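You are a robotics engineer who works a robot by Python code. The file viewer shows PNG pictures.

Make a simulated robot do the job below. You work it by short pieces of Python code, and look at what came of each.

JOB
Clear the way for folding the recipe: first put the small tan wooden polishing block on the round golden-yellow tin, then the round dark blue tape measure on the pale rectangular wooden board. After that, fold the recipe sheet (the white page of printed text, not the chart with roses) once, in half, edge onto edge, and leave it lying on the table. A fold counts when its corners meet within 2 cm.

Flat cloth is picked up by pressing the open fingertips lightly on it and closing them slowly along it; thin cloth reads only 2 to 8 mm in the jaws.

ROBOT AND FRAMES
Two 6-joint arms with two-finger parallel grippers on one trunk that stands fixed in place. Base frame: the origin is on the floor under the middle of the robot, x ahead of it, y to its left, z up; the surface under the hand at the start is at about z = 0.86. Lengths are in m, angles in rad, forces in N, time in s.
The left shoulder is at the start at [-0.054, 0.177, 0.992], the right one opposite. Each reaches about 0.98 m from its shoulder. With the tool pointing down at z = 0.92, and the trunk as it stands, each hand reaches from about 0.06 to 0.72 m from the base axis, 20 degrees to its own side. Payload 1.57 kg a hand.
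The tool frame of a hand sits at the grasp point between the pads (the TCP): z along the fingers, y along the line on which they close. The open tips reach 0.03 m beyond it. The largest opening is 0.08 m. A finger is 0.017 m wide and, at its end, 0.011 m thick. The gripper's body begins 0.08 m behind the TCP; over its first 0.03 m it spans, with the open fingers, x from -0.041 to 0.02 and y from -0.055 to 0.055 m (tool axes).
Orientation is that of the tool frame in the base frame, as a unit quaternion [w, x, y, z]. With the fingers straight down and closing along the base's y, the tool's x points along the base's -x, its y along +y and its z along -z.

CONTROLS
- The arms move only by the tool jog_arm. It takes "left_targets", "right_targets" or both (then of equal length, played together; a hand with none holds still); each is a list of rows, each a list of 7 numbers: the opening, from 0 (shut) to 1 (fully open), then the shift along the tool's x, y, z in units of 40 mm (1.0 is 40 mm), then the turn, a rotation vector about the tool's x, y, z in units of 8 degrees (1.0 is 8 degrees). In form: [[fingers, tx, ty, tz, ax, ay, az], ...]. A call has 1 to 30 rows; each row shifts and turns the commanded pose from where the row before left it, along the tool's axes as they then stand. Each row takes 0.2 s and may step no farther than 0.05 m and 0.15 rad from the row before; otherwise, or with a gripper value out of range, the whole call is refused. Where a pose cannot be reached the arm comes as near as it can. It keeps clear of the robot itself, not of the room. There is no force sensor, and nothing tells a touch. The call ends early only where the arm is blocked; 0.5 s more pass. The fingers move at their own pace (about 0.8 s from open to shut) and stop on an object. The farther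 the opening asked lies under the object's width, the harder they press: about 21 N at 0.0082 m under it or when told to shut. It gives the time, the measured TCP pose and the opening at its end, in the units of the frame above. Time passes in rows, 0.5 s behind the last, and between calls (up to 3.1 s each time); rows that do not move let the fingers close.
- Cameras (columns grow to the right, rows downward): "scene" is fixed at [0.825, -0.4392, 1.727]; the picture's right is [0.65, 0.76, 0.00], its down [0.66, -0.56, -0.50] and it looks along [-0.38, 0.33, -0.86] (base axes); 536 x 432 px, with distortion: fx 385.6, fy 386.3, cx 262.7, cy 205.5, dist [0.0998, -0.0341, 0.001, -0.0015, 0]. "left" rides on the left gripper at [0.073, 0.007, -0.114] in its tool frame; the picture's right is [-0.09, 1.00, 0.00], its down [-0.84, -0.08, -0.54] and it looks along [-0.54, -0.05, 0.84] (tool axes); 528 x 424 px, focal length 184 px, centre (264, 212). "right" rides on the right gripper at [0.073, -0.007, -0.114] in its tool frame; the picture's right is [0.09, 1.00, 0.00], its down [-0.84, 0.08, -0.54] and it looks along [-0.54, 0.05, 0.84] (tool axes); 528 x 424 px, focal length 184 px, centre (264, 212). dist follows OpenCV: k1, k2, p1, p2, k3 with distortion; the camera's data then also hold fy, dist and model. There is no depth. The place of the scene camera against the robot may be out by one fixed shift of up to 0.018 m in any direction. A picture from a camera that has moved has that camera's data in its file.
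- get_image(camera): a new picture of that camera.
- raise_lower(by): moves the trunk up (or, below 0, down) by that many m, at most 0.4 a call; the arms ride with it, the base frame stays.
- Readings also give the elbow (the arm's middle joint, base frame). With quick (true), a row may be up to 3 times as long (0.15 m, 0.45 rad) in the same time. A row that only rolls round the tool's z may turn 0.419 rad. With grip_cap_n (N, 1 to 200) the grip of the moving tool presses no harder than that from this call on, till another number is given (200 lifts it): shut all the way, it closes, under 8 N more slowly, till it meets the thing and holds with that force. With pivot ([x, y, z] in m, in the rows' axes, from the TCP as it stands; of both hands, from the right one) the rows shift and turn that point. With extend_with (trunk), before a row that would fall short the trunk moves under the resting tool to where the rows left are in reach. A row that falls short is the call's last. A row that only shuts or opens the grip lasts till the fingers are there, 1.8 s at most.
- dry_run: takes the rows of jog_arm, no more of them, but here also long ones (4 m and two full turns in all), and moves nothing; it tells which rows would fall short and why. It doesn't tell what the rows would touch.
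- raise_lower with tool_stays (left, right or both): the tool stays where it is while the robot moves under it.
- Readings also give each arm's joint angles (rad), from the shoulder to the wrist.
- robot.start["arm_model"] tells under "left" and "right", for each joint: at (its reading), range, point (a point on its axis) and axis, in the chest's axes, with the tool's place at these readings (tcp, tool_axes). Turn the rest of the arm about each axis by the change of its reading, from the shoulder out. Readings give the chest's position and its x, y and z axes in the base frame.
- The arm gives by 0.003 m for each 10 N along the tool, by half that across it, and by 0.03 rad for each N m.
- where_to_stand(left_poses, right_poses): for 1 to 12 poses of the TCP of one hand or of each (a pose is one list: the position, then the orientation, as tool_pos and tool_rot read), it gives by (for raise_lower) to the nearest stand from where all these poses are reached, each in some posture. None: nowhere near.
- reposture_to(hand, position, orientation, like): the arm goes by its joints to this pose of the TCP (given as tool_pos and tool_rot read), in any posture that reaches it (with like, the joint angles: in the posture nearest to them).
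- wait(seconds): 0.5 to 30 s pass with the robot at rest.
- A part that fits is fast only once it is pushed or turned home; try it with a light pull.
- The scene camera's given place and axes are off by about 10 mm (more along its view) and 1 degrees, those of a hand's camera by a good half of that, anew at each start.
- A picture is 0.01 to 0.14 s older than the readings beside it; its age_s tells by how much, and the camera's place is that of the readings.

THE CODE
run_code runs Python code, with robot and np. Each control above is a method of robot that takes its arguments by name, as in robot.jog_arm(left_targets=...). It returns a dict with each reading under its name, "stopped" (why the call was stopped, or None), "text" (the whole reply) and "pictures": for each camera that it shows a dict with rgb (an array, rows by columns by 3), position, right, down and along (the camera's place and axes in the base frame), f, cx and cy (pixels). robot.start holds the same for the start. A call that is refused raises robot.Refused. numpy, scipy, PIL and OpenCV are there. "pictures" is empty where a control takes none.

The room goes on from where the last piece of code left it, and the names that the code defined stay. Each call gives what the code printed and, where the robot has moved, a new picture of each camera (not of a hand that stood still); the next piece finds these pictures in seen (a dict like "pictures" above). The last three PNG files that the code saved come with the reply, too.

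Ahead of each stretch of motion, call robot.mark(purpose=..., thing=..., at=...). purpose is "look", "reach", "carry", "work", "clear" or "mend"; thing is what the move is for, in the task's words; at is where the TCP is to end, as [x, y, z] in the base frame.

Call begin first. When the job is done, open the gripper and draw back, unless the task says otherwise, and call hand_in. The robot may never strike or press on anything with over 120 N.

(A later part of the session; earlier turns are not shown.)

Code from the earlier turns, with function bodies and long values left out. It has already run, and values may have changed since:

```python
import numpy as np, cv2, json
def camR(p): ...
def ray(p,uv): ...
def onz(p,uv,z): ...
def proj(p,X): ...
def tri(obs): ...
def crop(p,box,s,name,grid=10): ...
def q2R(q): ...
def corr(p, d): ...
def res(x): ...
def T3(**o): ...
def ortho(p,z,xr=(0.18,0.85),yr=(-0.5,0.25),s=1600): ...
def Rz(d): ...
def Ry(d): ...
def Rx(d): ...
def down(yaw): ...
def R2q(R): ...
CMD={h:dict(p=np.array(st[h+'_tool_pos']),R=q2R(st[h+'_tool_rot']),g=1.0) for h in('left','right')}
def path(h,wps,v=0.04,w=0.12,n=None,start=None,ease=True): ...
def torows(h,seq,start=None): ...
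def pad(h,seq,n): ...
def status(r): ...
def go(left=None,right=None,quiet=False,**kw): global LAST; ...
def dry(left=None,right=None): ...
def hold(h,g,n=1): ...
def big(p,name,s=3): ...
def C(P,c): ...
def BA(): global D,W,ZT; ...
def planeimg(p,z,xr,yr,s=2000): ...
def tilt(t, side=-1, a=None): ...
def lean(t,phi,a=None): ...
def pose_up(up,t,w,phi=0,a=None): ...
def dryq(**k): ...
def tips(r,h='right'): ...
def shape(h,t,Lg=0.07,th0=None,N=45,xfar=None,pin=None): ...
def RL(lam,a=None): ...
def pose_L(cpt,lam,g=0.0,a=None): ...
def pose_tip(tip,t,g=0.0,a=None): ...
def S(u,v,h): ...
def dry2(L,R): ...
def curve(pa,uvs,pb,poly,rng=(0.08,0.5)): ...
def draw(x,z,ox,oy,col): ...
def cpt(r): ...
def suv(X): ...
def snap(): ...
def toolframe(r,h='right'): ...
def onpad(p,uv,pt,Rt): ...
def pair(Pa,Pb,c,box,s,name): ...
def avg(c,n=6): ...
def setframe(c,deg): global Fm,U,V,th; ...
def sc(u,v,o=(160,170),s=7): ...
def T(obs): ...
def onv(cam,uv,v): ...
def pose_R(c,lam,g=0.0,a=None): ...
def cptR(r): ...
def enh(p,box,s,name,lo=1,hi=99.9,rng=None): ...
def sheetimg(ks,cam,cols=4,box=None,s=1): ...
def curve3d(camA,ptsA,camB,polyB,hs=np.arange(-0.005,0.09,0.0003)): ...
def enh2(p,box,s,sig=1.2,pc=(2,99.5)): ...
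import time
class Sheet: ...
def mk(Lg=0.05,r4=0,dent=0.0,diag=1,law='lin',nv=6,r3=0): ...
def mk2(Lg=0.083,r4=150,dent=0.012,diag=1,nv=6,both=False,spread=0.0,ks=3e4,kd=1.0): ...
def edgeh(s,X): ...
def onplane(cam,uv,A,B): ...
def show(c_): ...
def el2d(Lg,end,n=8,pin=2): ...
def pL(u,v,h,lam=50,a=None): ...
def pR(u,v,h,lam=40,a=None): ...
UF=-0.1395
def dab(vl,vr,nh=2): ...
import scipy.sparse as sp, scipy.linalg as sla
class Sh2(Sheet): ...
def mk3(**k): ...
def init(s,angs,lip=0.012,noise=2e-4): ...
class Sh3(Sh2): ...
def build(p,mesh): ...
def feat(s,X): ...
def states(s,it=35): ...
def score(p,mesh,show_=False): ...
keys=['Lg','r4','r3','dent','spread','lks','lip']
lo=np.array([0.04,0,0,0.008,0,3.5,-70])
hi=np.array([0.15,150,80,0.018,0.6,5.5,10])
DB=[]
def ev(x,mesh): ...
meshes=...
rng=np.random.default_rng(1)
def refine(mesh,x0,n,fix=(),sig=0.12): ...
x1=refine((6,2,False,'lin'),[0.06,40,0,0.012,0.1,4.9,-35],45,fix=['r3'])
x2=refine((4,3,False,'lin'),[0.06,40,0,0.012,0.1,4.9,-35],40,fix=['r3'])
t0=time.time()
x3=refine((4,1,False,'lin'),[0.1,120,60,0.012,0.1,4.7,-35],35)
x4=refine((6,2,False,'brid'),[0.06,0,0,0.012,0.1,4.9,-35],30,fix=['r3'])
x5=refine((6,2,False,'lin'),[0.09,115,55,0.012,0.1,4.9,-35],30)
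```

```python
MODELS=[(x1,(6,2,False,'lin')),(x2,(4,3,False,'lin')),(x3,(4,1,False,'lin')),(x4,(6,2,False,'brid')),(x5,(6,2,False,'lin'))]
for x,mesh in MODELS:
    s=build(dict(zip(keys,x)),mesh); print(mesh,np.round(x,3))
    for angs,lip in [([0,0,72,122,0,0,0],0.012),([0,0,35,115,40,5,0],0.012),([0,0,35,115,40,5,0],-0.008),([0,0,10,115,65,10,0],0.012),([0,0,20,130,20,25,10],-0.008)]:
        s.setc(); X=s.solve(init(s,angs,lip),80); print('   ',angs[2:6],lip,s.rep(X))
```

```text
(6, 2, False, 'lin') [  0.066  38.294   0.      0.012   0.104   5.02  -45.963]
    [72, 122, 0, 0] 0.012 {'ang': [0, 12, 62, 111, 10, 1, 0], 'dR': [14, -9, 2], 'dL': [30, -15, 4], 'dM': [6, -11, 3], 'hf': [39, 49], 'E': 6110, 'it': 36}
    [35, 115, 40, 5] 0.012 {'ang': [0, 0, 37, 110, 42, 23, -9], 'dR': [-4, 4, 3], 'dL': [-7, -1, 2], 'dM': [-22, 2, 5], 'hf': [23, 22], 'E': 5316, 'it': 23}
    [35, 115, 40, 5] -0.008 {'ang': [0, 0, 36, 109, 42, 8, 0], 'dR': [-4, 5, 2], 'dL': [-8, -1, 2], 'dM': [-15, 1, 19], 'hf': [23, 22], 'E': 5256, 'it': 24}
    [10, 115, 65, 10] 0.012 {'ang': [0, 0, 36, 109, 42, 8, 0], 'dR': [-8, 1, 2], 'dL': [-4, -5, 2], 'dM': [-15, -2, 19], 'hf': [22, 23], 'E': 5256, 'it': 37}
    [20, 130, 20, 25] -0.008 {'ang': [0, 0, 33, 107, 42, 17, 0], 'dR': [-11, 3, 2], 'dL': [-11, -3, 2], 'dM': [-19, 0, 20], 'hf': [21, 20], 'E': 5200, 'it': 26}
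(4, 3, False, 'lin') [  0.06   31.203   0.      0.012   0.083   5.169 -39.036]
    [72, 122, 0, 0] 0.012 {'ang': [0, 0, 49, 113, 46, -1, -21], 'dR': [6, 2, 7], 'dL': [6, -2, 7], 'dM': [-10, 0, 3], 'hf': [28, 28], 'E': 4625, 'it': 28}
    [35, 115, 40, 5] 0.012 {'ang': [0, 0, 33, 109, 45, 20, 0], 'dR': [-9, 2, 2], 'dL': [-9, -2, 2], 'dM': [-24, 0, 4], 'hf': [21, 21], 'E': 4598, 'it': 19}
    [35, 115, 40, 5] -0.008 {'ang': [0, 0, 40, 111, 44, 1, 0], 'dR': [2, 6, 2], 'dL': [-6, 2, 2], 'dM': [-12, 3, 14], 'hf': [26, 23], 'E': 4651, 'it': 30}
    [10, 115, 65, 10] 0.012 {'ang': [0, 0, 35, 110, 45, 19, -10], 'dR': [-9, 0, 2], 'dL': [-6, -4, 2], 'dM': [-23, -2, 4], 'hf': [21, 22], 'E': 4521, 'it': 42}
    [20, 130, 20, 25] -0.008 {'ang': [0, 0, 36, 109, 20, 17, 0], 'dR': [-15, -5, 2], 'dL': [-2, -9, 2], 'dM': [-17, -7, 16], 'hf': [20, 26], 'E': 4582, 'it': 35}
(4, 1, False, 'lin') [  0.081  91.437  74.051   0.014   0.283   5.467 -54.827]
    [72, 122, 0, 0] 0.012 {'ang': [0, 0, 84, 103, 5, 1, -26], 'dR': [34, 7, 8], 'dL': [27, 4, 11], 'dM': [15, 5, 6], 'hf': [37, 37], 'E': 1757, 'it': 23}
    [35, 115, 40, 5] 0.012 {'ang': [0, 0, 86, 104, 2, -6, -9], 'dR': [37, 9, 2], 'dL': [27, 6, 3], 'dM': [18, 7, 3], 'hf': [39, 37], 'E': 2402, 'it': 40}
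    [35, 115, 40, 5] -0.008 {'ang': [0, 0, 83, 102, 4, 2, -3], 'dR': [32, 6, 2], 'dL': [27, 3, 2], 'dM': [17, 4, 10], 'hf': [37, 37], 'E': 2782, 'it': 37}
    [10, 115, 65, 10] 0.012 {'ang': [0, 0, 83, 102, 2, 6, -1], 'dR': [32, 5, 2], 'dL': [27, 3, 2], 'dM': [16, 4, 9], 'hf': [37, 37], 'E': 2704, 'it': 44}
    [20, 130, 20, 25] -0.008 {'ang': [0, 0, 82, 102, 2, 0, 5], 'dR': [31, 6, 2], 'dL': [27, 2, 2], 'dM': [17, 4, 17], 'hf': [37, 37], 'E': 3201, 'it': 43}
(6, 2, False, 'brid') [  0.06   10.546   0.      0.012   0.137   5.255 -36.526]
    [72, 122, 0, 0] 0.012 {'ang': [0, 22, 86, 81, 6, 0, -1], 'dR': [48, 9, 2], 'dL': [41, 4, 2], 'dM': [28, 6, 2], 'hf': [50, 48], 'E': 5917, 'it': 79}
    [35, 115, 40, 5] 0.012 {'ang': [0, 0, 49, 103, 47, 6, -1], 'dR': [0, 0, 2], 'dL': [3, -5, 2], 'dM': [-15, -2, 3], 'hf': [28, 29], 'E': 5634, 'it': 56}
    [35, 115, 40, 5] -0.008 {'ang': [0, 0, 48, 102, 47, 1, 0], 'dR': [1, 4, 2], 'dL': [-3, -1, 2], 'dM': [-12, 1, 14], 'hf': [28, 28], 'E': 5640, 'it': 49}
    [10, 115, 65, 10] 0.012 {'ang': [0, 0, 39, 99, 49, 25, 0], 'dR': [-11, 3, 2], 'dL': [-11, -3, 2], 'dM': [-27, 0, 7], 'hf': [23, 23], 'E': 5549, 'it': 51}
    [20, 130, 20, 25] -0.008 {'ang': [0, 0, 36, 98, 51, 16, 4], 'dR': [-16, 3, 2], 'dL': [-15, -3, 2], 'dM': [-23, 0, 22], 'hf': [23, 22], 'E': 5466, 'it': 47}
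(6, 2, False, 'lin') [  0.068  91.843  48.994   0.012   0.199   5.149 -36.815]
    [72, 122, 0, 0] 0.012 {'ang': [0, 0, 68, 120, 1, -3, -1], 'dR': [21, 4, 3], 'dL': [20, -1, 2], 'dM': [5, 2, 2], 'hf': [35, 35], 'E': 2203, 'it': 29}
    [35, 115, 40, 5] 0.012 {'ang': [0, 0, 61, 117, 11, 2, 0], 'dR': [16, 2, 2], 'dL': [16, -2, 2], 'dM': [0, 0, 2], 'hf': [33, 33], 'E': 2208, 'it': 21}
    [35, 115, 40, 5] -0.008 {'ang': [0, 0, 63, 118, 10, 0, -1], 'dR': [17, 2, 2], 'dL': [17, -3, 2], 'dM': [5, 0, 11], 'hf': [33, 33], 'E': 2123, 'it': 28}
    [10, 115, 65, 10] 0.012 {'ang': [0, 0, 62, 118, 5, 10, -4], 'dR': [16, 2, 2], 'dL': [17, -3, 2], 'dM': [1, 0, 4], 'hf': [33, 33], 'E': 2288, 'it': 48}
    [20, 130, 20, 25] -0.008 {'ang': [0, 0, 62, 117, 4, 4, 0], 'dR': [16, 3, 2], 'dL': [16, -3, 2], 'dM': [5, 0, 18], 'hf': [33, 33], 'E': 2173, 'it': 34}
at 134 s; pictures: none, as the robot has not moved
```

```python
def simM(s,edgepts,foldpts,delta,both=False,verbose=False):
    I=s.I; nv=s.nv; W=np.array([3e3,3e3,0.]); np.random.seed(0)
    fin=lambda v,h:[(s.pt(4,v),h),(s.pt(4.5,v),h+0.001)]
    J=lambda v:int(round((v+0.105)/s.dv))
    X=init(s,[0,0,2,176,0,-5,-8],lip=0.012)
    fc=sum([fin(v,0.001) for v in foldpts],[]); fp=[(I(4,J(v)),s.X0[I(4,J(v))],W) for v in foldpts]
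    s.setc(fc,fp); X=s.solve(X,30)
    ec=[(s.pt(i,v),0.002) for i,v in edgepts]; s.setc(fc+ec,fp); X=s.solve(X,30)
    ids=[I(int(round(i)),J(v)) for i,v in edgepts]; idb=[I(8-int(round(i)),J(v)) for i,v in edgepts]; p0=X.copy()
    for f in (0.33,0.66,1):
        sh_=np.array([-delta*f,0,0]); ep=[(i,p0[i]+sh_,W) for i in ids]+[(i,p0[i]+(sh_ if both else 0),W) for i in idb]
        s.setc(fc+ec,fp+ep); X=s.solve(X,25)
    a1=s.rep(X)['ang']; hmax=X[:,2].max()
    s.setc(ec,ep); X=s.solve(X,40,rad=0.004); a2=s.rep(X)['ang']
    s.setc(); X=s.solve(X,60,rad=0.004); r_=s.rep(X)
    return round(hmax*1e3),a1[2:],a2[2:],r_['ang'][2:],r_['dR'],r_['dL']
t0=time.time()
for x,mesh in [MODELS[0],MODELS[3]]:
    s=build(dict(zip(keys,x)),mesh); print(mesh)
    for ep,fp_ in [([(7,0.0)],[0.0]),([(8,0.0)],[0.0]),([(7,0.07)],[0.0]),([(7,0.035)],[-0.035])]:
        for d in (0.006,0.015):
            for both in (False,True):
                print('  ',ep,fp_,d,both,simM(s,ep,fp_,d,both))
print(time.time()-t0)
```

```text
(6, 2, False, 'lin')
   [(7, 0.0)] [0.0] 0.006 False (75, [6, 147, 11, 19, -10], [16, 140, 8, 24, -8], [65, 107, 9, 0, -18], [35, 11, 9], [26, 5, 10])
   [(7, 0.0)] [0.0] 0.006 True (63, [19, 152, 10, 14, -10], [25, 141, 15, 1, -12], [65, 107, 9, 0, -18], [35, 11, 9], [26, 5, 10])
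   [(7, 0.0)] [0.0] 0.015 False (108, [3, 131, 19, 32, -18], [16, 123, 10, 41, -10], [65, 107, 9, 0, -18], [35, 11, 9], [26, 5, 10])
   [(7, 0.0)] [0.0] 0.015 True (107, [36, 130, 17, 34, -13], [25, 139, 16, 0, -12], [65, 107, 9, 0, -18], [35, 11, 9], [26, 5, 10])
   [(8, 0.0)] [0.0] 0.006 False (61, [2, 152, 12, 3, -4], [19, 132, 19, 4, -6], [63, 110, 9, 0, -11], [29, 9, 3], [22, 4, 10])
   [(8, 0.0)] [0.0] 0.006 True (52, [9, 155, 11, 3, -4], [28, 135, 15, 3, -7], [63, 110, 9, 0, -11], [29, 9, 3], [22, 4, 10])
   [(8, 0.0)] [0.0] 0.015 False (104, [2, 130, 25, 7, -2], [16, 113, 36, 4, -4], [60, 115, 10, 0, -10], [25, 10, 7], [17, 5, 11])
   [(8, 0.0)] [0.0] 0.015 True (95, [37, 128, 20, 22, -10], [28, 135, 14, 7, -7], [63, 110, 9, 0, -11], [29, 9, 3], [22, 4, 10])
   [(7, 0.07)] [0.0] 0.006 False (57, [6, 154, 12, 14, -25], [26, 140, 11, 17, -31], [65, 107, 9, 0, -18], [35, 11, 9], [26, 5, 10])
   [(7, 0.07)] [0.0] 0.006 True (51, [6, 158, 10, 8, -23], [32, 136, 17, 1, -23], [65, 107, 9, 0, -18], [35, 11, 9], [26, 5, 10])
   [(7, 0.07)] [0.0] 0.015 False (79, [4, 147, 15, 23, -36], [23, 136, 13, 26, -39], [65, 106, 9, 0, -18], [35, 11, 9], [26, 5, 10])
   [(7, 0.07)] [0.0] 0.015 True (88, [27, 146, 14, 24, -33], [32, 136, 17, 1, -23], [65, 107, 9, 0, -18], [35, 11, 9], [25, 5, 10])
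   [(7, 0.035)] [-0.035] 0.006 False (66, [9, 139, 29, -4, -17], [18, 134, 29, -3, -18], [65, 107, 9, 0, -18], [35, 11, 9], [26, 5, 10])
   [(7, 0.035)] [-0.035] 0.006 True (56, [9, 147, 21, -2, -17], [25, 140, 19, -1, -18], [65, 107, 9, 0, -18], [35, 11, 9], [26, 5, 10])
   [(7, 0.035)] [-0.035] 0.015 False (81, [11, 124, 43, -8, -21], [17, 122, 41, -6, -20], [65, 107, 9, 0, -18], [35, 11, 9], [26, 5, 10])
   [(7, 0.035)] [-0.035] 0.015 True (98, [35, 119, 35, 0, -13], [26, 139, 18, 1, -22], [65, 107, 9, 0, -18], [35, 11, 9], [26, 5, 10])
(6, 2, False, 'brid')
   [(7, 0.0)] [0.0] 0.006 False (89, [4, 146, 8, 21, -10], [18, 137, 6, 26, -8], [76, 101, 10, 0, -16], [35, 10, 10], [27, 4, 14])
   [(7, 0.0)] [0.0] 0.006 True (50, [11, 155, 9, 12, -10], [20, 152, 7, 7, -13], [81, 94, 10, -1, -15], [41, 10, 10], [34, 4, 12])
   [(7, 0.0)] [0.0] 0.015 False (108, [4, 128, 21, 30, -19], [17, 120, 11, 41, -12], [59, 115, 12, 0, -16], [25, 15, 32], [10, 8, 23])
   [(7, 0.0)] [0.0] 0.015 True (107, [37, 128, 20, 33, -13], [22, 141, 8, 8, -10], [74, 104, 11, 0, -17], [35, 15, 13], [21, 8, 13])
   [(8, 0.0)] [0.0] 0.006 False (73, [2, 150, 12, 3, -4], [19, 128, 23, 0, -6], [78, 96, 10, 0, -17], [40, 12, 9], [30, 6, 13])
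   [(8, 0.0)] [0.0] 0.006 True (62, [8, 154, 11, 3, -4], [28, 133, 20, 0, -5], [84, 86, 9, -1, -16], [49, 10, 8], [41, 4, 11])
   [(8, 0.0)] [0.0] 0.015 False (101, [2, 127, 26, 7, -2], [4, 119, 32, 6, -3], [4, 119, 32, 6, -3], [-41, 126, 75], [-11, 0, 12])
   [(8, 0.0)] [0.0] 0.015 True (101, [37, 125, 20, 23, -12], [24, 138, 9, 10, -8], [77, 100, 10, 0, -17], [38, 14, 11], [25, 8, 14])
   [(7, 0.07)] [0.0] 0.006 False (46, [1, 160, 18, -10, -18], [23, 135, 26, -4, -20], [83, 89, 9, 0, -17], [46, 12, 8], [36, 6, 12])
   [(7, 0.07)] [0.0] 0.006 True (45, [1, 164, 10, -4, -17], [30, 138, 18, -2, -19], [84, 87, 9, 0, -17], [48, 11, 8], [39, 5, 12])
   [(7, 0.07)] [0.0] 0.015 False (57, [1, 151, 29, -15, -12], [20, 125, 38, -10, -23], [77, 100, 10, 0, -17], [38, 15, 11], [25, 8, 13])
   [(7, 0.07)] [0.0] 0.015 True (48, [3, 168, 8, -5, -23], [30, 138, 18, -2, -19], [85, 84, 8, 0, -17], [51, 12, 7], [42, 5, 11])
   [(7, 0.035)] [-0.035] 0.006 False (66, [9, 139, 29, -5, -17], [20, 133, 30, -4, -17], [77, 100, 10, 0, -17], [37, 13, 11], [26, 7, 13])
   [(7, 0.035)] [-0.035] 0.006 True (71, [20, 142, 23, -1, -13], [24, 142, 19, -1, -18], [84, 86, 9, 0, -17], [48, 12, 8], [39, 6, 12])
   [(7, 0.035)] [-0.035] 0.015 False (82, [11, 123, 43, -9, -21], [20, 118, 44, -7, -20], [68, 110, 12, 0, -16], [33, 18, 16], [14, 11, 12])
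   [(7, 0.035)] [-0.035] 0.015 True (69, [11, 136, 29, -2, -18], [23, 142, 19, -1, -18], [83, 88, 9, 0, -17], [46, 12, 7], [38, 6, 13])
78.22187662124634
at 134 s; pictures: none, as the robot has not moved
```

```python
class Sh4(Sh3):
    xy=None
    def setxy(s,L):
        if not L: s.xy=None; return
        N=len(s.X0); A=np.zeros((len(L),N))
        for k,(wts,tg,w) in enumerate(L):
            for i,ww in wts: A[k,i]+=ww
        s.xy=(sp.csr_matrix(A),sp.csr_matrix(A.T),np.array([l[1] for l in L]),np.array([l[2] for l in L]))
    def egb(s,X):
        En,G=Sh3.egb(s,X)
        if s.xy is None: return En,G
        A,AT,tg,w=s.xy; N,Bn,_=X.shape; d=(A@X.reshape(N,-1)).reshape(-1,Bn,3)-tg[:,None]; f=d*w[:,None]
        return En+0.5*(f*d).sum((0,2)),G+(AT@f.reshape(len(f),-1)).reshape(N,Bn,3)
def at(X,wts): return sum(w*X[i] for i,w in wts)
WXY=np.array([3e3,3e3,0.])
def simH(s,v0,i1,i2,delta,both,order='near'):
    s.__class__=Sh4; s.setxy([]); np.random.seed(0)
    X=init(s,[0,0,2,176,0,-5,-8],lip=0.012)
    nc=[(s.pt(i1,v),0.002) for v in (v0,-v0)]; fc=[(s.pt(i2,v),0.002) for v in (v0,-v0)]
    s.setc(nc); X=s.solve(X,25); s.setc(nc+fc); X=s.solve(X,25); p0=X.copy()
    for f in (0.33,0.66,1):
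        sh_=np.array([-delta*f,0,0])
        npn=[(s.pt(i1,v),at(p0,s.pt(i1,v)),WXY) for v in (v0,-v0)]
        fpn=[(s.pt(i2,v),at(p0,s.pt(i2,v))+sh_,WXY) for v in (v0,-v0)]+[(s.pt(8-i2,v),at(p0,s.pt(8-i2,v))+(sh_ if both else 0),WXY) for v in (v0,-v0)]
        s.setxy(npn+fpn); X=s.solve(X,25)
    a1=s.rep(X)['ang'][1:]; hm=round(X[:,2].max()*1e3); a2=None
    if order=='near': s.setc(fc); s.setxy(fpn); X=s.solve(X,40,rad=0.004); a2=s.rep(X)['ang'][1:]
    elif order=='far': s.setc(nc); s.setxy(npn); X=s.solve(X,40,rad=0.004); a2=s.rep(X)['ang'][1:]
    s.setc(); s.setxy([]); X=s.solve(X,60,rad=0.004); r_=s.rep(X)
    return hm,a1,a2,r_['ang'][1:],r_['dR'],r_['dL']
t0=time.time()
for x,mesh in [MODELS[0],MODELS[3]]:
    s=build(dict(zip(keys,x)),mesh); print(mesh)
    for v0,i1,i2 in [(0.08,4.15,6.6),(0.05,4.15,6.6)]:
        for d in (0.01,0.022):
            for both in (False,True):
                print('  ',v0,i1,i2,d,both,simH(s,v0,i1,i2,d,both))
print(time.time()-t0)
```

```text
(6, 2, False, 'lin')
   0.08 4.15 6.6 0.01 False (26, [0, 0, 138, 57, -6, -14], [0, 0, 138, 56, -6, -14], [0, 40, 111, 43, 5, -7], [0, 4, 6], [-2, -2, 2])
   0.08 4.15 6.6 0.01 True (24, [-37, 18, 142, 44, 3, -20], [0, 9, 151, 28, -7, -9], [0, 40, 111, 43, 5, -7], [0, 4, 6], [-2, -2, 2])
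   0.08 4.15 6.6 0.022 False (32, [0, 0, 121, 87, -15, -6], [0, 0, 122, 85, -14, -7], [0, 40, 111, 43, 5, -7], [1, 4, 6], [-2, -2, 2])
   0.08 4.15 6.6 0.022 True (32, [-50, -1, 145, 59, 25, -29], [0, 3, 155, 22, 4, -13], [0, 40, 111, 42, 9, -9], [-1, 3, 5], [-2, -2, 2])
   0.05 4.15 6.6 0.01 False (30, [0, 0, 141, 73, -36, -37], [0, 0, 141, 72, -36, -38], [0, 42, 112, 43, 6, -20], [2, 3, 9], [2, -3, 9])
   0.05 4.15 6.6 0.01 True (30, [0, -1, 149, 57, -29, -37], [0, 16, 147, 45, -31, -38], [0, 46, 113, 44, -1, -18], [5, 3, 9], [5, -3, 9])
   0.05 4.15 6.6 0.022 False (30, [0, 0, 127, 101, -50, -37], [0, 0, 127, 99, -49, -38], [0, 42, 112, 43, 6, -20], [2, 3, 9], [2, -3, 9])
   0.05 4.15 6.6 0.022 True (29, [44, -90, 172, 101, -49, -37], [0, 16, 147, 45, -31, -38], [0, 46, 113, 44, -1, -18], [5, 3, 9], [5, -3, 9])
(6, 2, False, 'brid')
   0.08 4.15 6.6 0.01 False (26, [0, 0, 138, 76, -26, -6], [0, 0, 137, 75, -25, -6], [0, 42, 109, 54, -3, -9], [0, 3, 7], [-1, -3, 6])
   0.08 4.15 6.6 0.01 True (22, [0, -1, 146, 60, -22, -7], [0, 5, 150, 47, -19, -6], [0, 43, 108, 54, -3, -9], [0, 3, 7], [0, -3, 6])
   0.08 4.15 6.6 0.022 False (32, [0, -1, 121, 102, -32, -6], [0, 0, 121, 101, -30, -7], [0, 47, 107, 51, -4, -9], [3, 3, 6], [3, -3, 6])
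   0.08 4.15 6.6 0.022 True (33, [0, -33, 134, 81, -16, -6], [0, 5, 150, 48, -16, -3], [0, 47, 107, 52, -1, -17], [3, 3, 7], [3, -3, 7])
   0.05 4.15 6.6 0.01 False (31, [0, 0, 144, 67, -34, -40], [0, 1, 143, 67, -35, -40], [0, 50, 106, 50, -1, -17], [5, 3, 6], [5, -3, 7])
   0.05 4.15 6.6 0.01 True (31, [0, -1, 153, 49, -26, -39], [0, 18, 150, 37, -29, -40], [0, 58, 103, 46, -1, -17], [10, 3, 7], [10, -3, 7])
   0.05 4.15 6.6 0.022 False (31, [0, 0, 129, 96, -48, -40], [0, 0, 129, 95, -47, -40], [0, 53, 105, 49, -1, -17], [6, 3, 6], [6, -3, 7])
   0.05 4.15 6.6 0.022 True (32, [45, -71, 176, 87, -48, -39], [3, 4, 158, 32, -24, -39], [0, 49, 106, 50, -1, -17], [4, 3, 7], [4, -3, 7])
32.41914081573486
at 134 s; pictures: none, as the robot has not moved
```

```python
def simP(s,v0,i2,dv,both=True,off=0.0):
    s.__class__=Sh4; s.setxy([]); np.random.seed(0)
    fin=lambda v,h:[(s.pt(4,v),h),(s.pt(4.5,v),h+0.001)]
    X=init(s,[0,0,2,176,0,-5,-8],lip=0.012)
    nc=fin(-0.03,0.001); foot=lambda v:[(s.pt(i2-0.27,v),0.002),(s.pt(i2+0.27,v),0.002)]
    s.setc(nc); X=s.solve(X,25); s.setc(nc+foot(v0)); X=s.solve(X,25); p0=X.copy()
    pin=lambda p,v,d=0,b=True:[(s.pt(i2,v),at(p,s.pt(i2,v))+[off,-np.sign(v)*d,0],WXY),(s.pt(8-i2,v),at(p,s.pt(8-i2,v))+[0,-np.sign(v)*d*b,0],WXY)]
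    s.setc(foot(v0)); s.setxy(pin(p0,v0)); X=s.solve(X,30,rad=0.005)
    s.setc(foot(v0)+foot(-v0)); X=s.solve(X,30,rad=0.005); p1=X.copy(); a0=s.rep(X)['ang'][2:]
    if dv:
        for f in (0.5,1):
            s.setxy(pin(p0,v0,dv*f,both)+pin(p1,-v0,dv*f,both)); X=s.solve(X,30,rad=0.005)
    a1=s.rep(X)['ang'][2:]
    s.setc(); s.setxy([]); X=s.solve(X,60,rad=0.004); r_=s.rep(X)
    return a0,a1,r_['ang'][2:5],r_['dR'],r_['dL']
t0=time.time()
for x,mesh in [MODELS[0],MODELS[3]]:
    s=build(dict(zip(keys,x)),mesh); s.kc=2e4; print(mesh)
    for i2 in (6.3,7.0,7.6):
        for v0 in (0.04,0.075):
            for dv in (0,0.003,-0.002):
                print('  ',i2,v0,dv,simP(s,v0,i2,dv))
print(time.time()-t0)
```

```text
(6, 2, False, 'lin')
   6.3 0.04 0 ([20, 157, 16, -19, -47], [20, 157, 16, -19, -47], [62, 113, 10], [30, 11, 12], [20, 5, 11])
   6.3 0.04 0.003 ([20, 157, 16, -19, -47], [20, 157, 17, -20, -48], [64, 108, 9], [33, 11, 10], [24, 5, 10])
   6.3 0.04 -0.002 ([20, 157, 16, -19, -47], [30, 146, 32, -32, -47], [46, 113, 44], [5, 3, 9], [5, -3, 9])
   6.3 0.075 0 ([25, 147, 36, -30, -57], [25, 147, 36, -30, -57], [46, 113, 44], [5, 3, 9], [5, -3, 9])
   6.3 0.075 0.003 ([25, 147, 36, -30, -57], [24, 147, 36, -30, -56], [46, 113, 44], [5, 3, 9], [5, -3, 9])
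   6.3 0.075 -0.002 ([25, 147, 36, -30, -57], [25, 147, 36, -30, -57], [46, 113, 44], [5, 3, 9], [5, -3, 9])
   7.0 0.04 0 ([25, 152, 15, -19, -2], [25, 152, 15, -19, -2], [60, 118, 12], [24, 9, 9], [17, 3, 7])
   7.0 0.04 0.003 ([25, 152, 15, -19, -2], [23, 153, 15, -34, -3], [64, 111, 10], [30, 9, 8], [23, 3, 6])
   7.0 0.04 -0.002 ([25, 152, 15, -19, -2], [25, 152, 15, -19, -1], [60, 118, 12], [24, 9, 9], [17, 3, 7])
   7.0 0.075 0 ([26, 151, 18, -37, -2], [26, 151, 18, -37, -2], [65, 106, 10], [35, 10, 9], [27, 4, 9])
   7.0 0.075 0.003 ([26, 151, 18, -37, -2], [28, 150, 20, -48, -4], [65, 106, 10], [35, 10, 9], [27, 4, 10])
   7.0 0.075 -0.002 ([26, 151, 18, -37, -2], [26, 152, 17, -34, -2], [65, 108, 10], [34, 10, 10], [25, 4, 10])
   7.6 0.04 0 ([17, 145, 24, 0, -25], [17, 145, 24, 0, -25], [42, 112, 43], [2, 3, 9], [2, -3, 9])
   7.6 0.04 0.003 ([17, 145, 24, 0, -25], [52, 93, 41, 37, -65], [40, 111, 42], [-1, 3, 7], [-1, -3, 7])
   7.6 0.04 -0.002 ([17, 145, 24, 0, -25], [51, 104, 40, 25, -47], [40, 111, 42], [-1, 3, 7], [-1, -3, 7])
   7.6 0.075 0 ([18, 148, 13, -4, -29], [18, 148, 13, -4, -29], [65, 107, 9], [35, 11, 9], [26, 5, 10])
   7.6 0.075 0.003 ([18, 148, 13, -4, -29], [18, 146, 14, -8, -34], [65, 107, 9], [35, 11, 9], [26, 5, 10])
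   7.6 0.075 -0.002 ([18, 148, 13, -4, -29], [17, 149, 13, -3, -27], [65, 107, 9], [35, 11, 9], [26, 5, 10])
(6, 2, False, 'brid')
   6.3 0.04 0 ([15, 162, 12, -15, -53], [15, 162, 12, -15, -53], [63, 117, 13], [23, 9, 14], [16, 2, 18])
   6.3 0.04 0.003 ([15, 162, 12, -15, -53], [16, 161, 13, -16, -53], [57, 122, 13], [20, 9, 17], [12, 3, 17])
   6.3 0.04 -0.002 ([15, 162, 12, -15, -53], [15, 163, 12, -15, -53], [57, 121, 13], [20, 9, 16], [13, 2, 18])
   6.3 0.075 0 ([21, 151, 32, -27, -68], [21, 151, 32, -27, -68], [52, 105, 49], [6, 3, 6], [6, -3, 6])
   6.3 0.075 0.003 ([21, 151, 32, -27, -68], [21, 151, 33, -27, -67], [51, 106, 50], [5, 3, 7], [5, -3, 7])
   6.3 0.075 -0.002 ([21, 151, 32, -27, -68], [21, 151, 32, -27, -68], [51, 106, 50], [5, 3, 7], [5, -3, 7])
   7.0 0.04 0 ([26, 149, 19, -22, -4], [26, 149, 19, -22, -4], [72, 108, 12], [29, 9, 11], [22, 3, 12])
   7.0 0.04 0.003 ([26, 149, 19, -22, -4], [26, 148, 19, -22, -4], [73, 106, 12], [31, 9, 11], [23, 3, 11])
   7.0 0.04 -0.002 ([26, 149, 19, -22, -4], [26, 149, 19, -22, -5], [71, 109, 12], [28, 9, 11], [22, 3, 12])
   7.0 0.075 0 ([33, 144, 23, -46, -10], [33, 144, 23, -46, -10], [79, 96, 11], [40, 11, 10], [31, 5, 13])
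   7.0 0.075 0.003 ([33, 144, 23, -46, -10], [29, 146, 22, -59, -8], [82, 88, 10], [46, 10, 7], [39, 4, 12])
   7.0 0.075 -0.002 ([33, 144, 23, -46, -10], [34, 145, 21, -43, -9], [75, 103, 11], [35, 11, 11], [26, 4, 14])
   7.6 0.04 0 ([14, 152, 15, 1, -24], [14, 152, 15, 1, -24], [53, 102, 46], [7, 4, 8], [6, -2, 8])
   7.6 0.04 0.003 ([14, 152, 15, 1, -24], [65, 80, 48, 39, -68], [56, 100, 42], [7, 3, 6], [6, -3, 6])
   7.6 0.04 -0.002 ([14, 152, 15, 1, -24], [63, 90, 47, 29, -53], [48, 102, 47], [0, 3, 7], [0, -3, 7])
   7.6 0.075 0 ([32, 139, 25, -21, -6], [32, 139, 25, -21, -6], [81, 93, 10], [43, 11, 9], [34, 5, 12])
   7.6 0.075 0.003 ([32, 139, 25, -21, -6], [29, 142, 25, -28, -6], [80, 93, 10], [43, 12, 9], [33, 6, 12])
   7.6 0.075 -0.002 ([32, 139, 25, -21, -6], [30, 139, 24, -19, -9], [80, 93, 10], [43, 11, 9], [35, 5, 12])
85.16475105285645
at 134 s; pictures: none, as the robot has not moved
```

```python
ens=[(x,m) for e,m,x in sorted(DB,key=lambda a:a[0]) if x[2]==0]
pick=[ens[0],ens[6],ens[14]]+[next(z for z in ens if z[1][0]==4),next(z for z in ens if z[1][3]=='brid')]
SS=[]
for x,m in pick:
    s=build(dict(zip(keys,x)),m); s.kc=2e4; SS.append(s); print(m,np.round(x,3))
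t0=time.time()
for i2 in (5.8,6.1,6.35,6.6):
    for v0 in (0.06,0.085):
        print(i2,v0,[(lambda o:(o[1][2],o[3][0],o[4][0]))(simP(s,v0,i2,0)) for s in SS])
print(time.time()-t0)
```

```text
(6, 2, False, 'lin') [  0.066  38.294   0.      0.012   0.104   5.02  -45.963]
(6, 2, False, 'lin') [  0.06   39.718   0.      0.012   0.1     4.9   -47.781]
(6, 2, False, 'lin') [  0.06   40.      0.      0.012   0.1     4.9   -35.   ]
(4, 3, False, 'lin') [  0.06   31.203   0.      0.012   0.083   5.169 -39.036]
(6, 2, False, 'brid') [  0.06   10.546   0.      0.012   0.137   5.255 -36.526]
5.8 0.06 [(0, 5, 5), (4, 4, 4), (3, 4, 4), (0, 23, 24), (4, 1, 0)]
5.8 0.085 [(7, 5, 5), (7, 4, 4), (10, 4, 3), (-2, 19, 7), (5, -2, -1)]
6.1 0.06 [(10, 5, 5), (10, 4, 4), (11, 4, 4), (0, 29, 29), (10, 1, 1)]
6.1 0.085 [(6, 5, 5), (9, 4, 4), (6, 3, 2), (10, 0, 1), (5, 3, 3)]
6.35 0.06 [(36, 5, 5), (34, 4, 4), (34, 4, 4), (13, 19, 7), (33, 4, 4)]
6.35 0.085 [(38, 5, 5), (37, 4, 4), (37, 4, 4), (49, 1, 1), (35, 4, 4)]
6.6 0.06 [(36, 5, 5), (35, 4, 4), (35, 4, 4), (13, 19, 7), (34, 4, 3)]
6.6 0.085 [(41, 5, 5), (41, 4, 4), (41, 4, 4), (37, 1, 0), (38, 4, 4)]
65.74964213371277
at 134 s; pictures: none, as the robot has not moved
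```

```python
UP=-0.058
sr=[pR(UF+0.001,-0.087,0.015),pR(UF-0.001,-0.087,0.008),pR(UF-0.002,-0.087,0.002),pR(UF-0.002,-0.087,-0.001)]
sl=[pL(UF+0.003,0.088,0.015),pL(UF+0.001,0.088,0.010)]
sl+=path('left',[pL(-0.125,0.088,0.03),pL(-0.085,0.086,0.046),pL(UP,0.085,0.03)],v=0.024,start=sl[-1])
sl+=path('left',[pL(UP,0.085,-0.002)],n=4,start=sl[-1])
print(len(sl),dry2(sl,pad('right',sr,len(sl))))
robot.mark(purpose='mend',thing='flap of the recipe sheet (hold it edge on edge)',at=[float(x) for x in sl[-1][0]])
r=go(left=sl,right=sr)
print(suv(cpt(r)),suv(cptR(r)))
P51=snap()
big(P51['right'],'a.png',2); big(P51['left'],'b.png',2); crop(P51['scene'],(160,170,300,300),7,'c.png')
```

```text
12 every row is in reach
left pos [ 0.4594 -0.1307  0.8864] err [0.5 1.6 2.6] rot err [-0.38 -0.1  -0.1 ] w 0.0001 q [-0.26, 0.557, 0.0, 2.185, 0.855, 1.363, 1.562]
right pos [ 0.3549 -0.3261  0.8889] err [ 0.5 -1.6  1.5] rot err [ 0.06 -0.38  0.01] w 0.0 q [0.653, 0.394, 0.0, 2.244, 0.693, 1.82, 1.061]
t 136.9 stopped None chest [-0.0847, -0.0002, 0.9976]
[-0.0577  0.0864  0.0007] [-0.1407 -0.0885  0.0005]
at 137 s; pictures: scene, right, left, a.png, b.png, c.png
```

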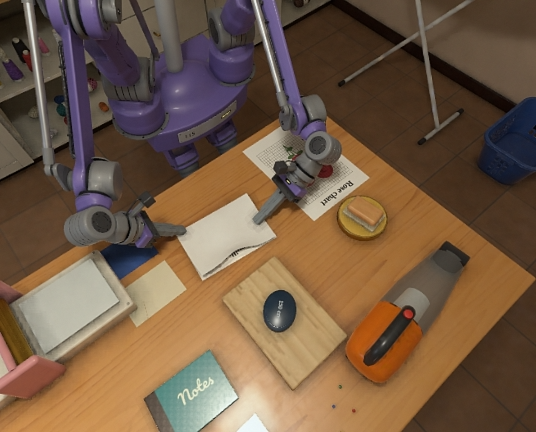

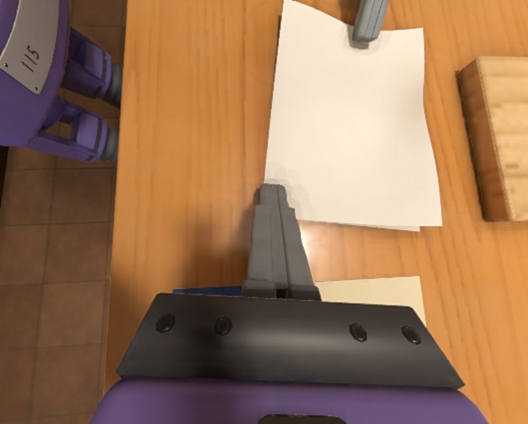

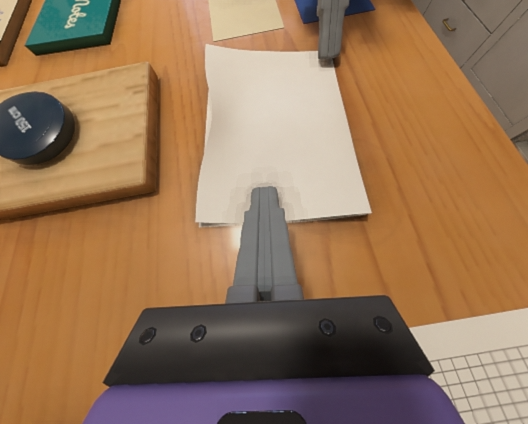

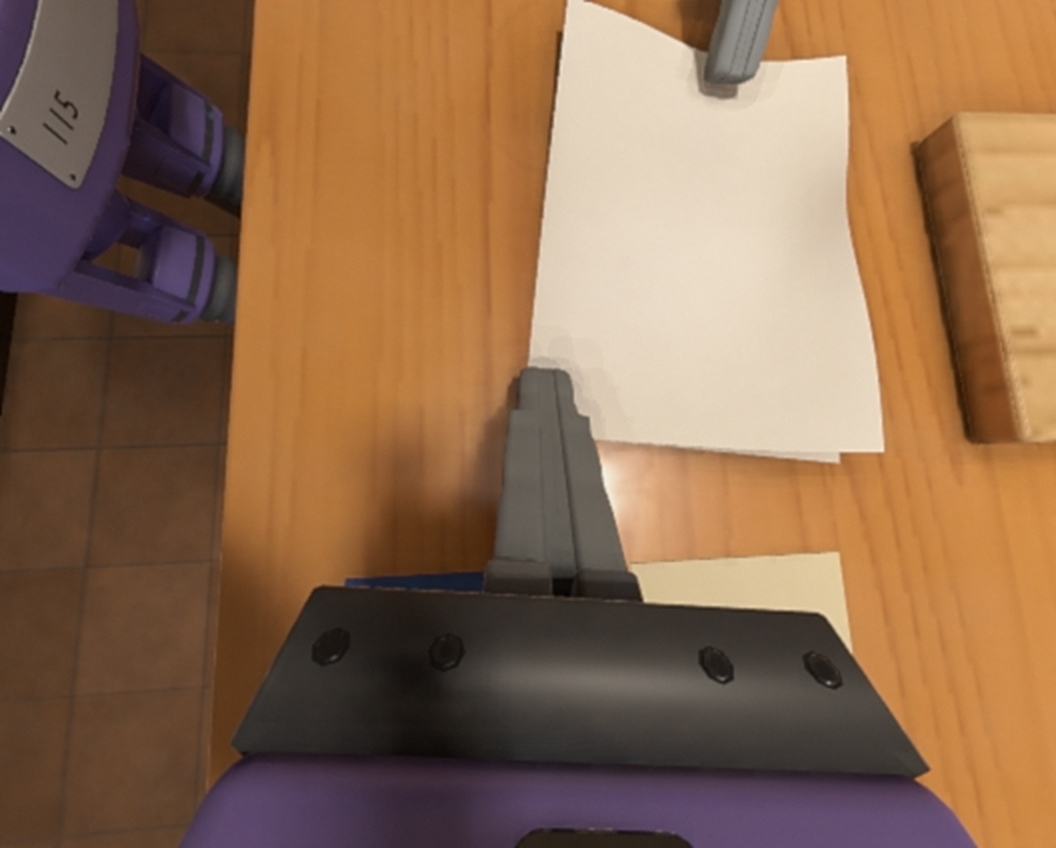

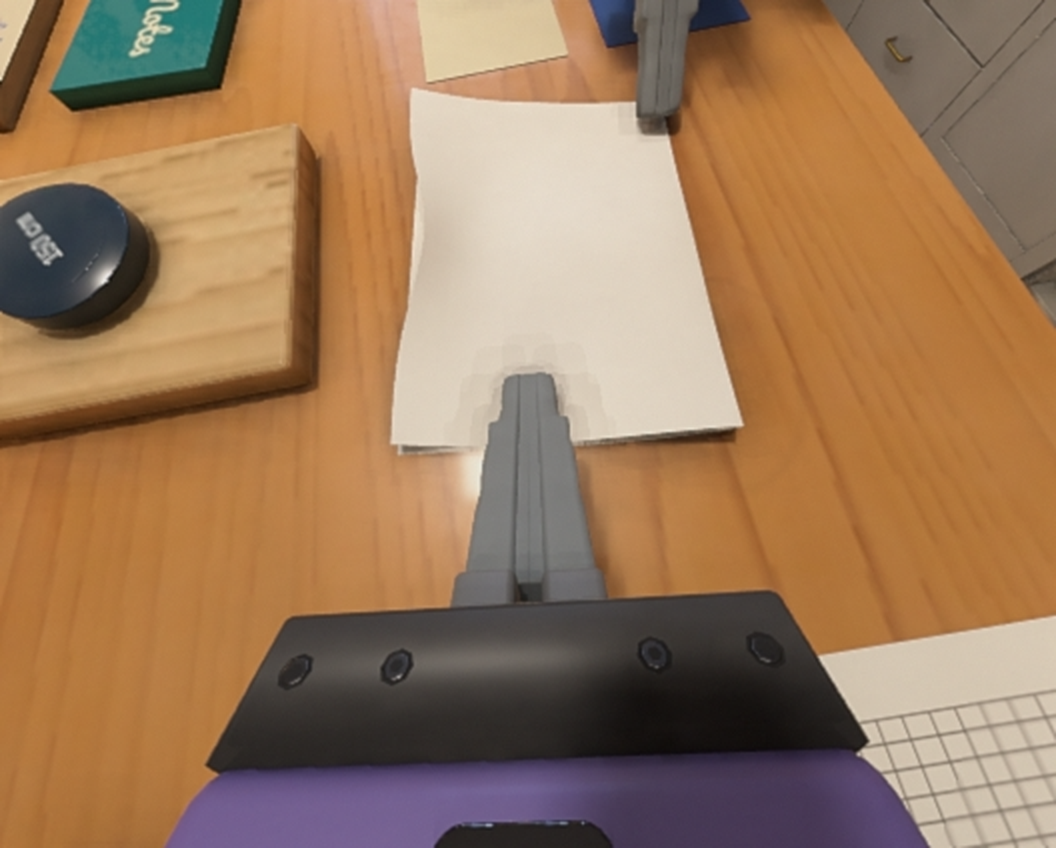

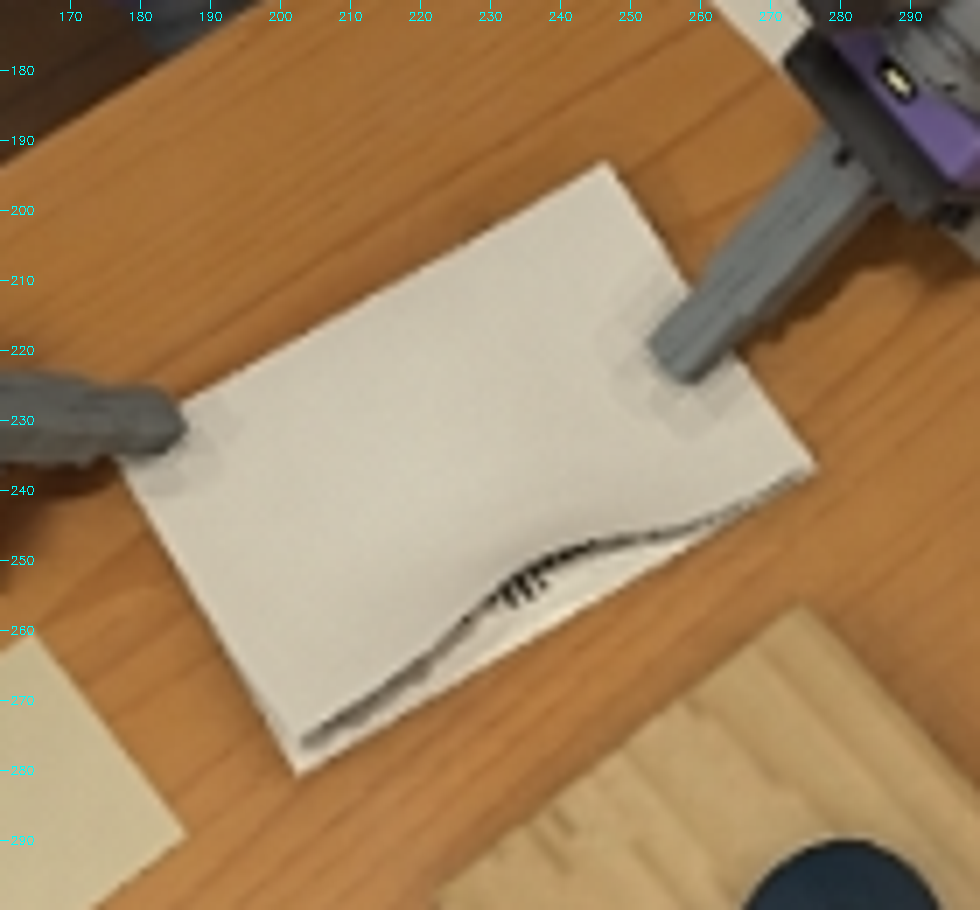

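```python
import inspect
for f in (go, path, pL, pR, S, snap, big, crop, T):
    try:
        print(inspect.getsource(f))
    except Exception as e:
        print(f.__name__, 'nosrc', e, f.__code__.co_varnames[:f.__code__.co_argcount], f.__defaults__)
print(CMD)
P52=snap()
print(type(P52), P52.keys() if hasattr(P52,'keys') else None)
crop(P52['scene'],(160,170,300,300),6,'a.png')
big(P52['left'],'b.png',2)
big(P52['right'],'c.png',2)
```

```text
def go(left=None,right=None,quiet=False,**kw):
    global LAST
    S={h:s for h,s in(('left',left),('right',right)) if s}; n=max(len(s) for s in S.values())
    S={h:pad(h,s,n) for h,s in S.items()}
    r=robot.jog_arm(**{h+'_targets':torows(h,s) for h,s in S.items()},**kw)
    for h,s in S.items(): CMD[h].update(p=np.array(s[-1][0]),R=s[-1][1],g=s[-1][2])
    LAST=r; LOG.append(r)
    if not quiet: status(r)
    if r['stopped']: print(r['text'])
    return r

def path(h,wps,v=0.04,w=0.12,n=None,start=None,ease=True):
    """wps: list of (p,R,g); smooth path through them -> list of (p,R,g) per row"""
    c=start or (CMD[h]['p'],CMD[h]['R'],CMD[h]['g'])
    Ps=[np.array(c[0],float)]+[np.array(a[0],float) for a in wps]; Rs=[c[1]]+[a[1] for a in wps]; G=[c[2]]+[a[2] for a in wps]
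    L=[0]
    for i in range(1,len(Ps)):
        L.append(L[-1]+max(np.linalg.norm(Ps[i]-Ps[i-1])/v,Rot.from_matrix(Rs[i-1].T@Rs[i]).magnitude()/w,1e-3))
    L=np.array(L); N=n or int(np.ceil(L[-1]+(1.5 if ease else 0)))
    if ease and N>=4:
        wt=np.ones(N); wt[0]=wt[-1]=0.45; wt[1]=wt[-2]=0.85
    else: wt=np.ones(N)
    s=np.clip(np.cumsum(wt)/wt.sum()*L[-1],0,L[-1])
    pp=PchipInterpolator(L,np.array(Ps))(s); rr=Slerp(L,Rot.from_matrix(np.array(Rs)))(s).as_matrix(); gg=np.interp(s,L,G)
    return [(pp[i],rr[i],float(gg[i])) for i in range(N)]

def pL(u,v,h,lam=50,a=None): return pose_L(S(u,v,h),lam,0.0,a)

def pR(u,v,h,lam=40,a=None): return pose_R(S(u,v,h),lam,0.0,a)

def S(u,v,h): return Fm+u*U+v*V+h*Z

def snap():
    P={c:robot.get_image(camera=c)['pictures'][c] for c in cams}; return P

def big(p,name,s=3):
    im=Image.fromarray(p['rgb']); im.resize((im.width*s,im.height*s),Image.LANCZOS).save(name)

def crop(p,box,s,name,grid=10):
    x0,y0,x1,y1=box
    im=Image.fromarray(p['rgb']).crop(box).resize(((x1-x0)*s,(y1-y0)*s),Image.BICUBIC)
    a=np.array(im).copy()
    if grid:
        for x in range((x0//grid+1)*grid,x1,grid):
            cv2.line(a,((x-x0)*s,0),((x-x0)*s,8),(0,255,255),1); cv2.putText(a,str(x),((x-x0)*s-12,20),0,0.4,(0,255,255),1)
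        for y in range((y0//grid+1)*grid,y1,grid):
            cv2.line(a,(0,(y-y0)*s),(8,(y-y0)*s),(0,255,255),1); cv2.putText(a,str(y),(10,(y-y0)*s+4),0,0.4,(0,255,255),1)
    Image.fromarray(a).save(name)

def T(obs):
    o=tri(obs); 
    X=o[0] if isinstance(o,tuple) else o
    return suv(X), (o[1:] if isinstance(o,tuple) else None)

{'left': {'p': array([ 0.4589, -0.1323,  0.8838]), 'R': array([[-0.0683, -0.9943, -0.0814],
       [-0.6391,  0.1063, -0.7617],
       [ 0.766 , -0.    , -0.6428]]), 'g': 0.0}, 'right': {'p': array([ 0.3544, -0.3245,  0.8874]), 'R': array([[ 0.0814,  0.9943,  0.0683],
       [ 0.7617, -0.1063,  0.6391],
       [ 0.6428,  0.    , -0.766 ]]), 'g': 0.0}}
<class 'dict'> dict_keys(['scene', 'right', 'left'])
at 137 s; pictures: a.png, b.png, c.png
```

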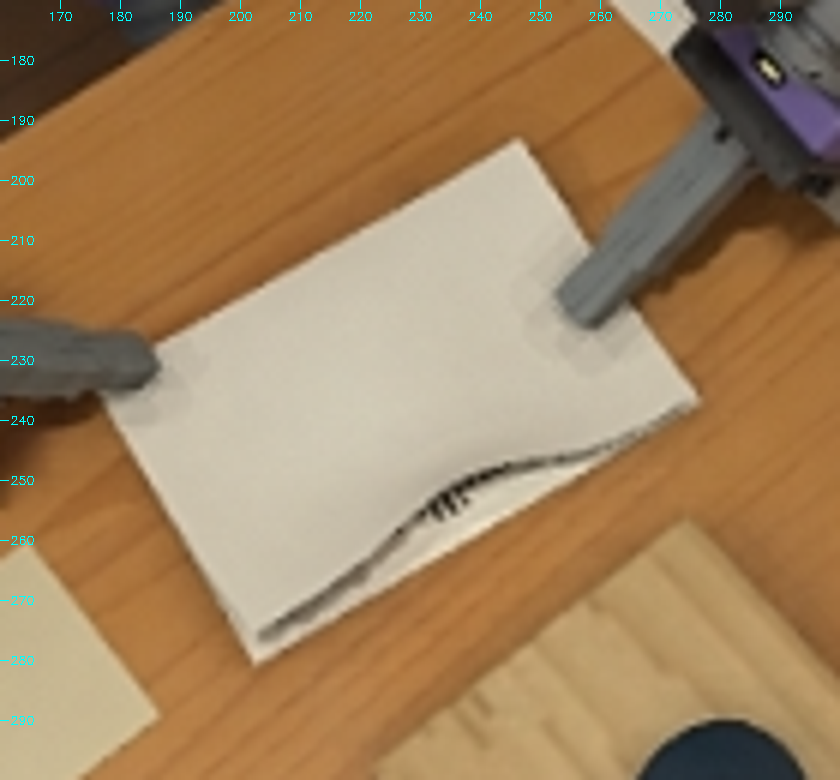

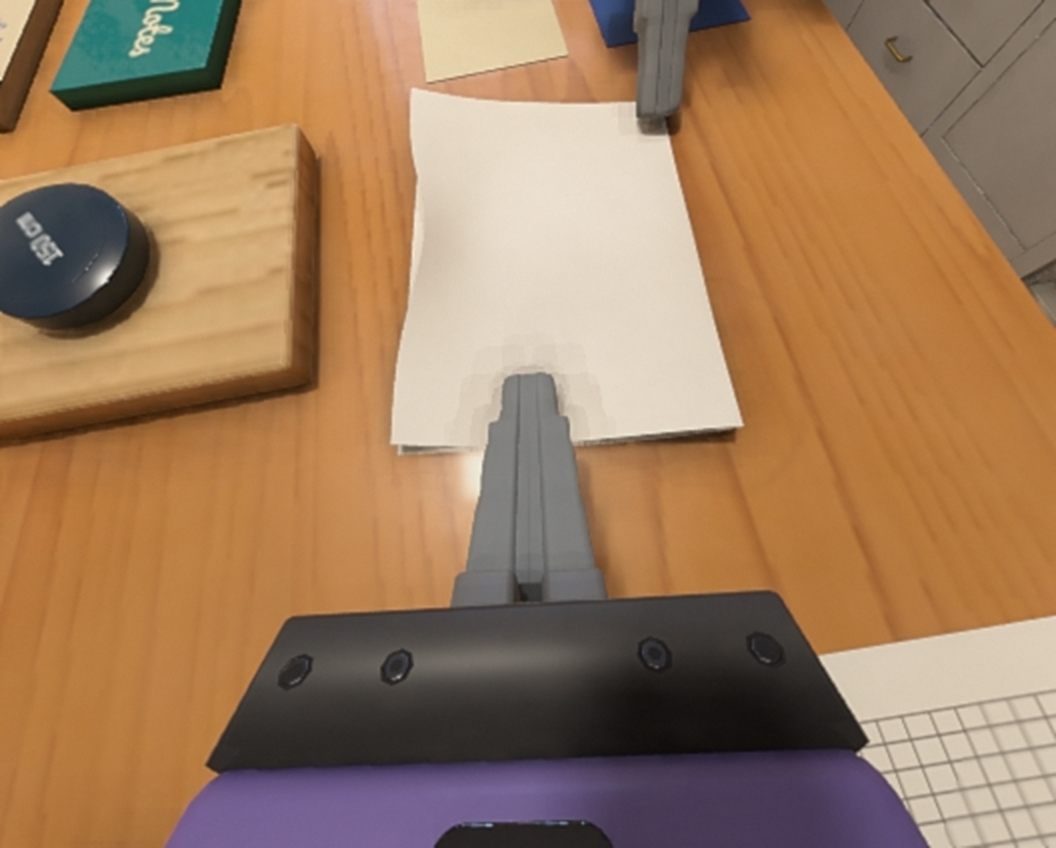

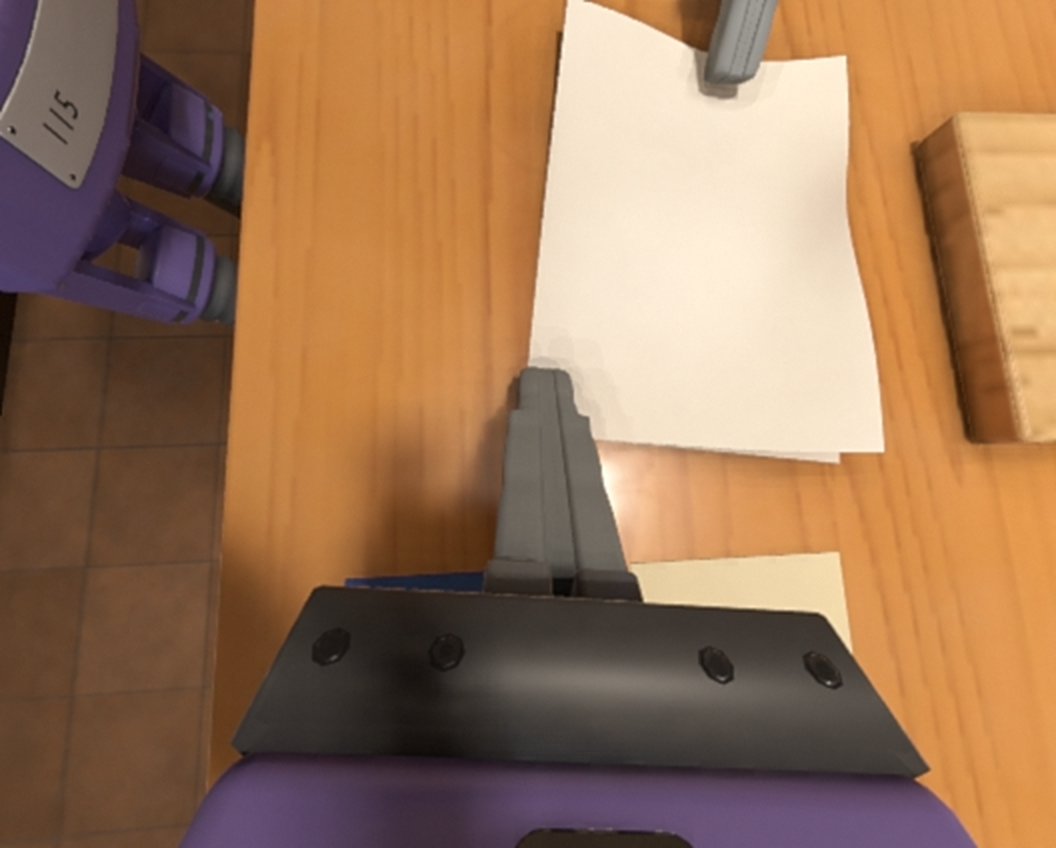

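```python
tgt=pR(-0.060,-0.085,-0.002)
robot.mark(purpose="work",thing="recipe sheet: press the folded half down",at=[float(x) for x in tgt[0]])
seq=path('right',[pR(-0.139,-0.087,0.018),pR(-0.118,-0.086,0.040),pR(-0.078,-0.085,0.036),pR(-0.061,-0.085,0.016),pR(-0.060,-0.085,0.005),tgt],v=0.013)
print(len(seq))
r=go(right=seq)
print(suv(cptR(r)), suv(cpt(r)))
P53=snap()
crop(P53['scene'],(160,170,300,300),6,'a.png')
big(P53['left'],'b.png',2)
big(P53['right'],'c.png',2)
```

```text
12
left pos [ 0.4592 -0.1306  0.8864] err [0.3 1.7 2.6] rot err [-0.56 -0.2   0.04] w 0.0001 q [-0.26, 0.557, 0.0, 2.187, 0.857, 1.361, 1.56]
right pos [ 0.4375 -0.3319  0.8889] err [ 1.8 -0.7  2.5] rot err [ 0.14 -0.3   0.04] w 0.0 q [0.572, 0.543, 0.0, 2.11, 0.707, 1.768, 1.126]
t 139.8 stopped None chest [-0.0846, -0.0003, 0.9975]
[-0.058  -0.0854  0.0005] [-0.0578  0.0864  0.0008]
at 140 s; pictures: scene, right, a.png, b.png, c.png
```

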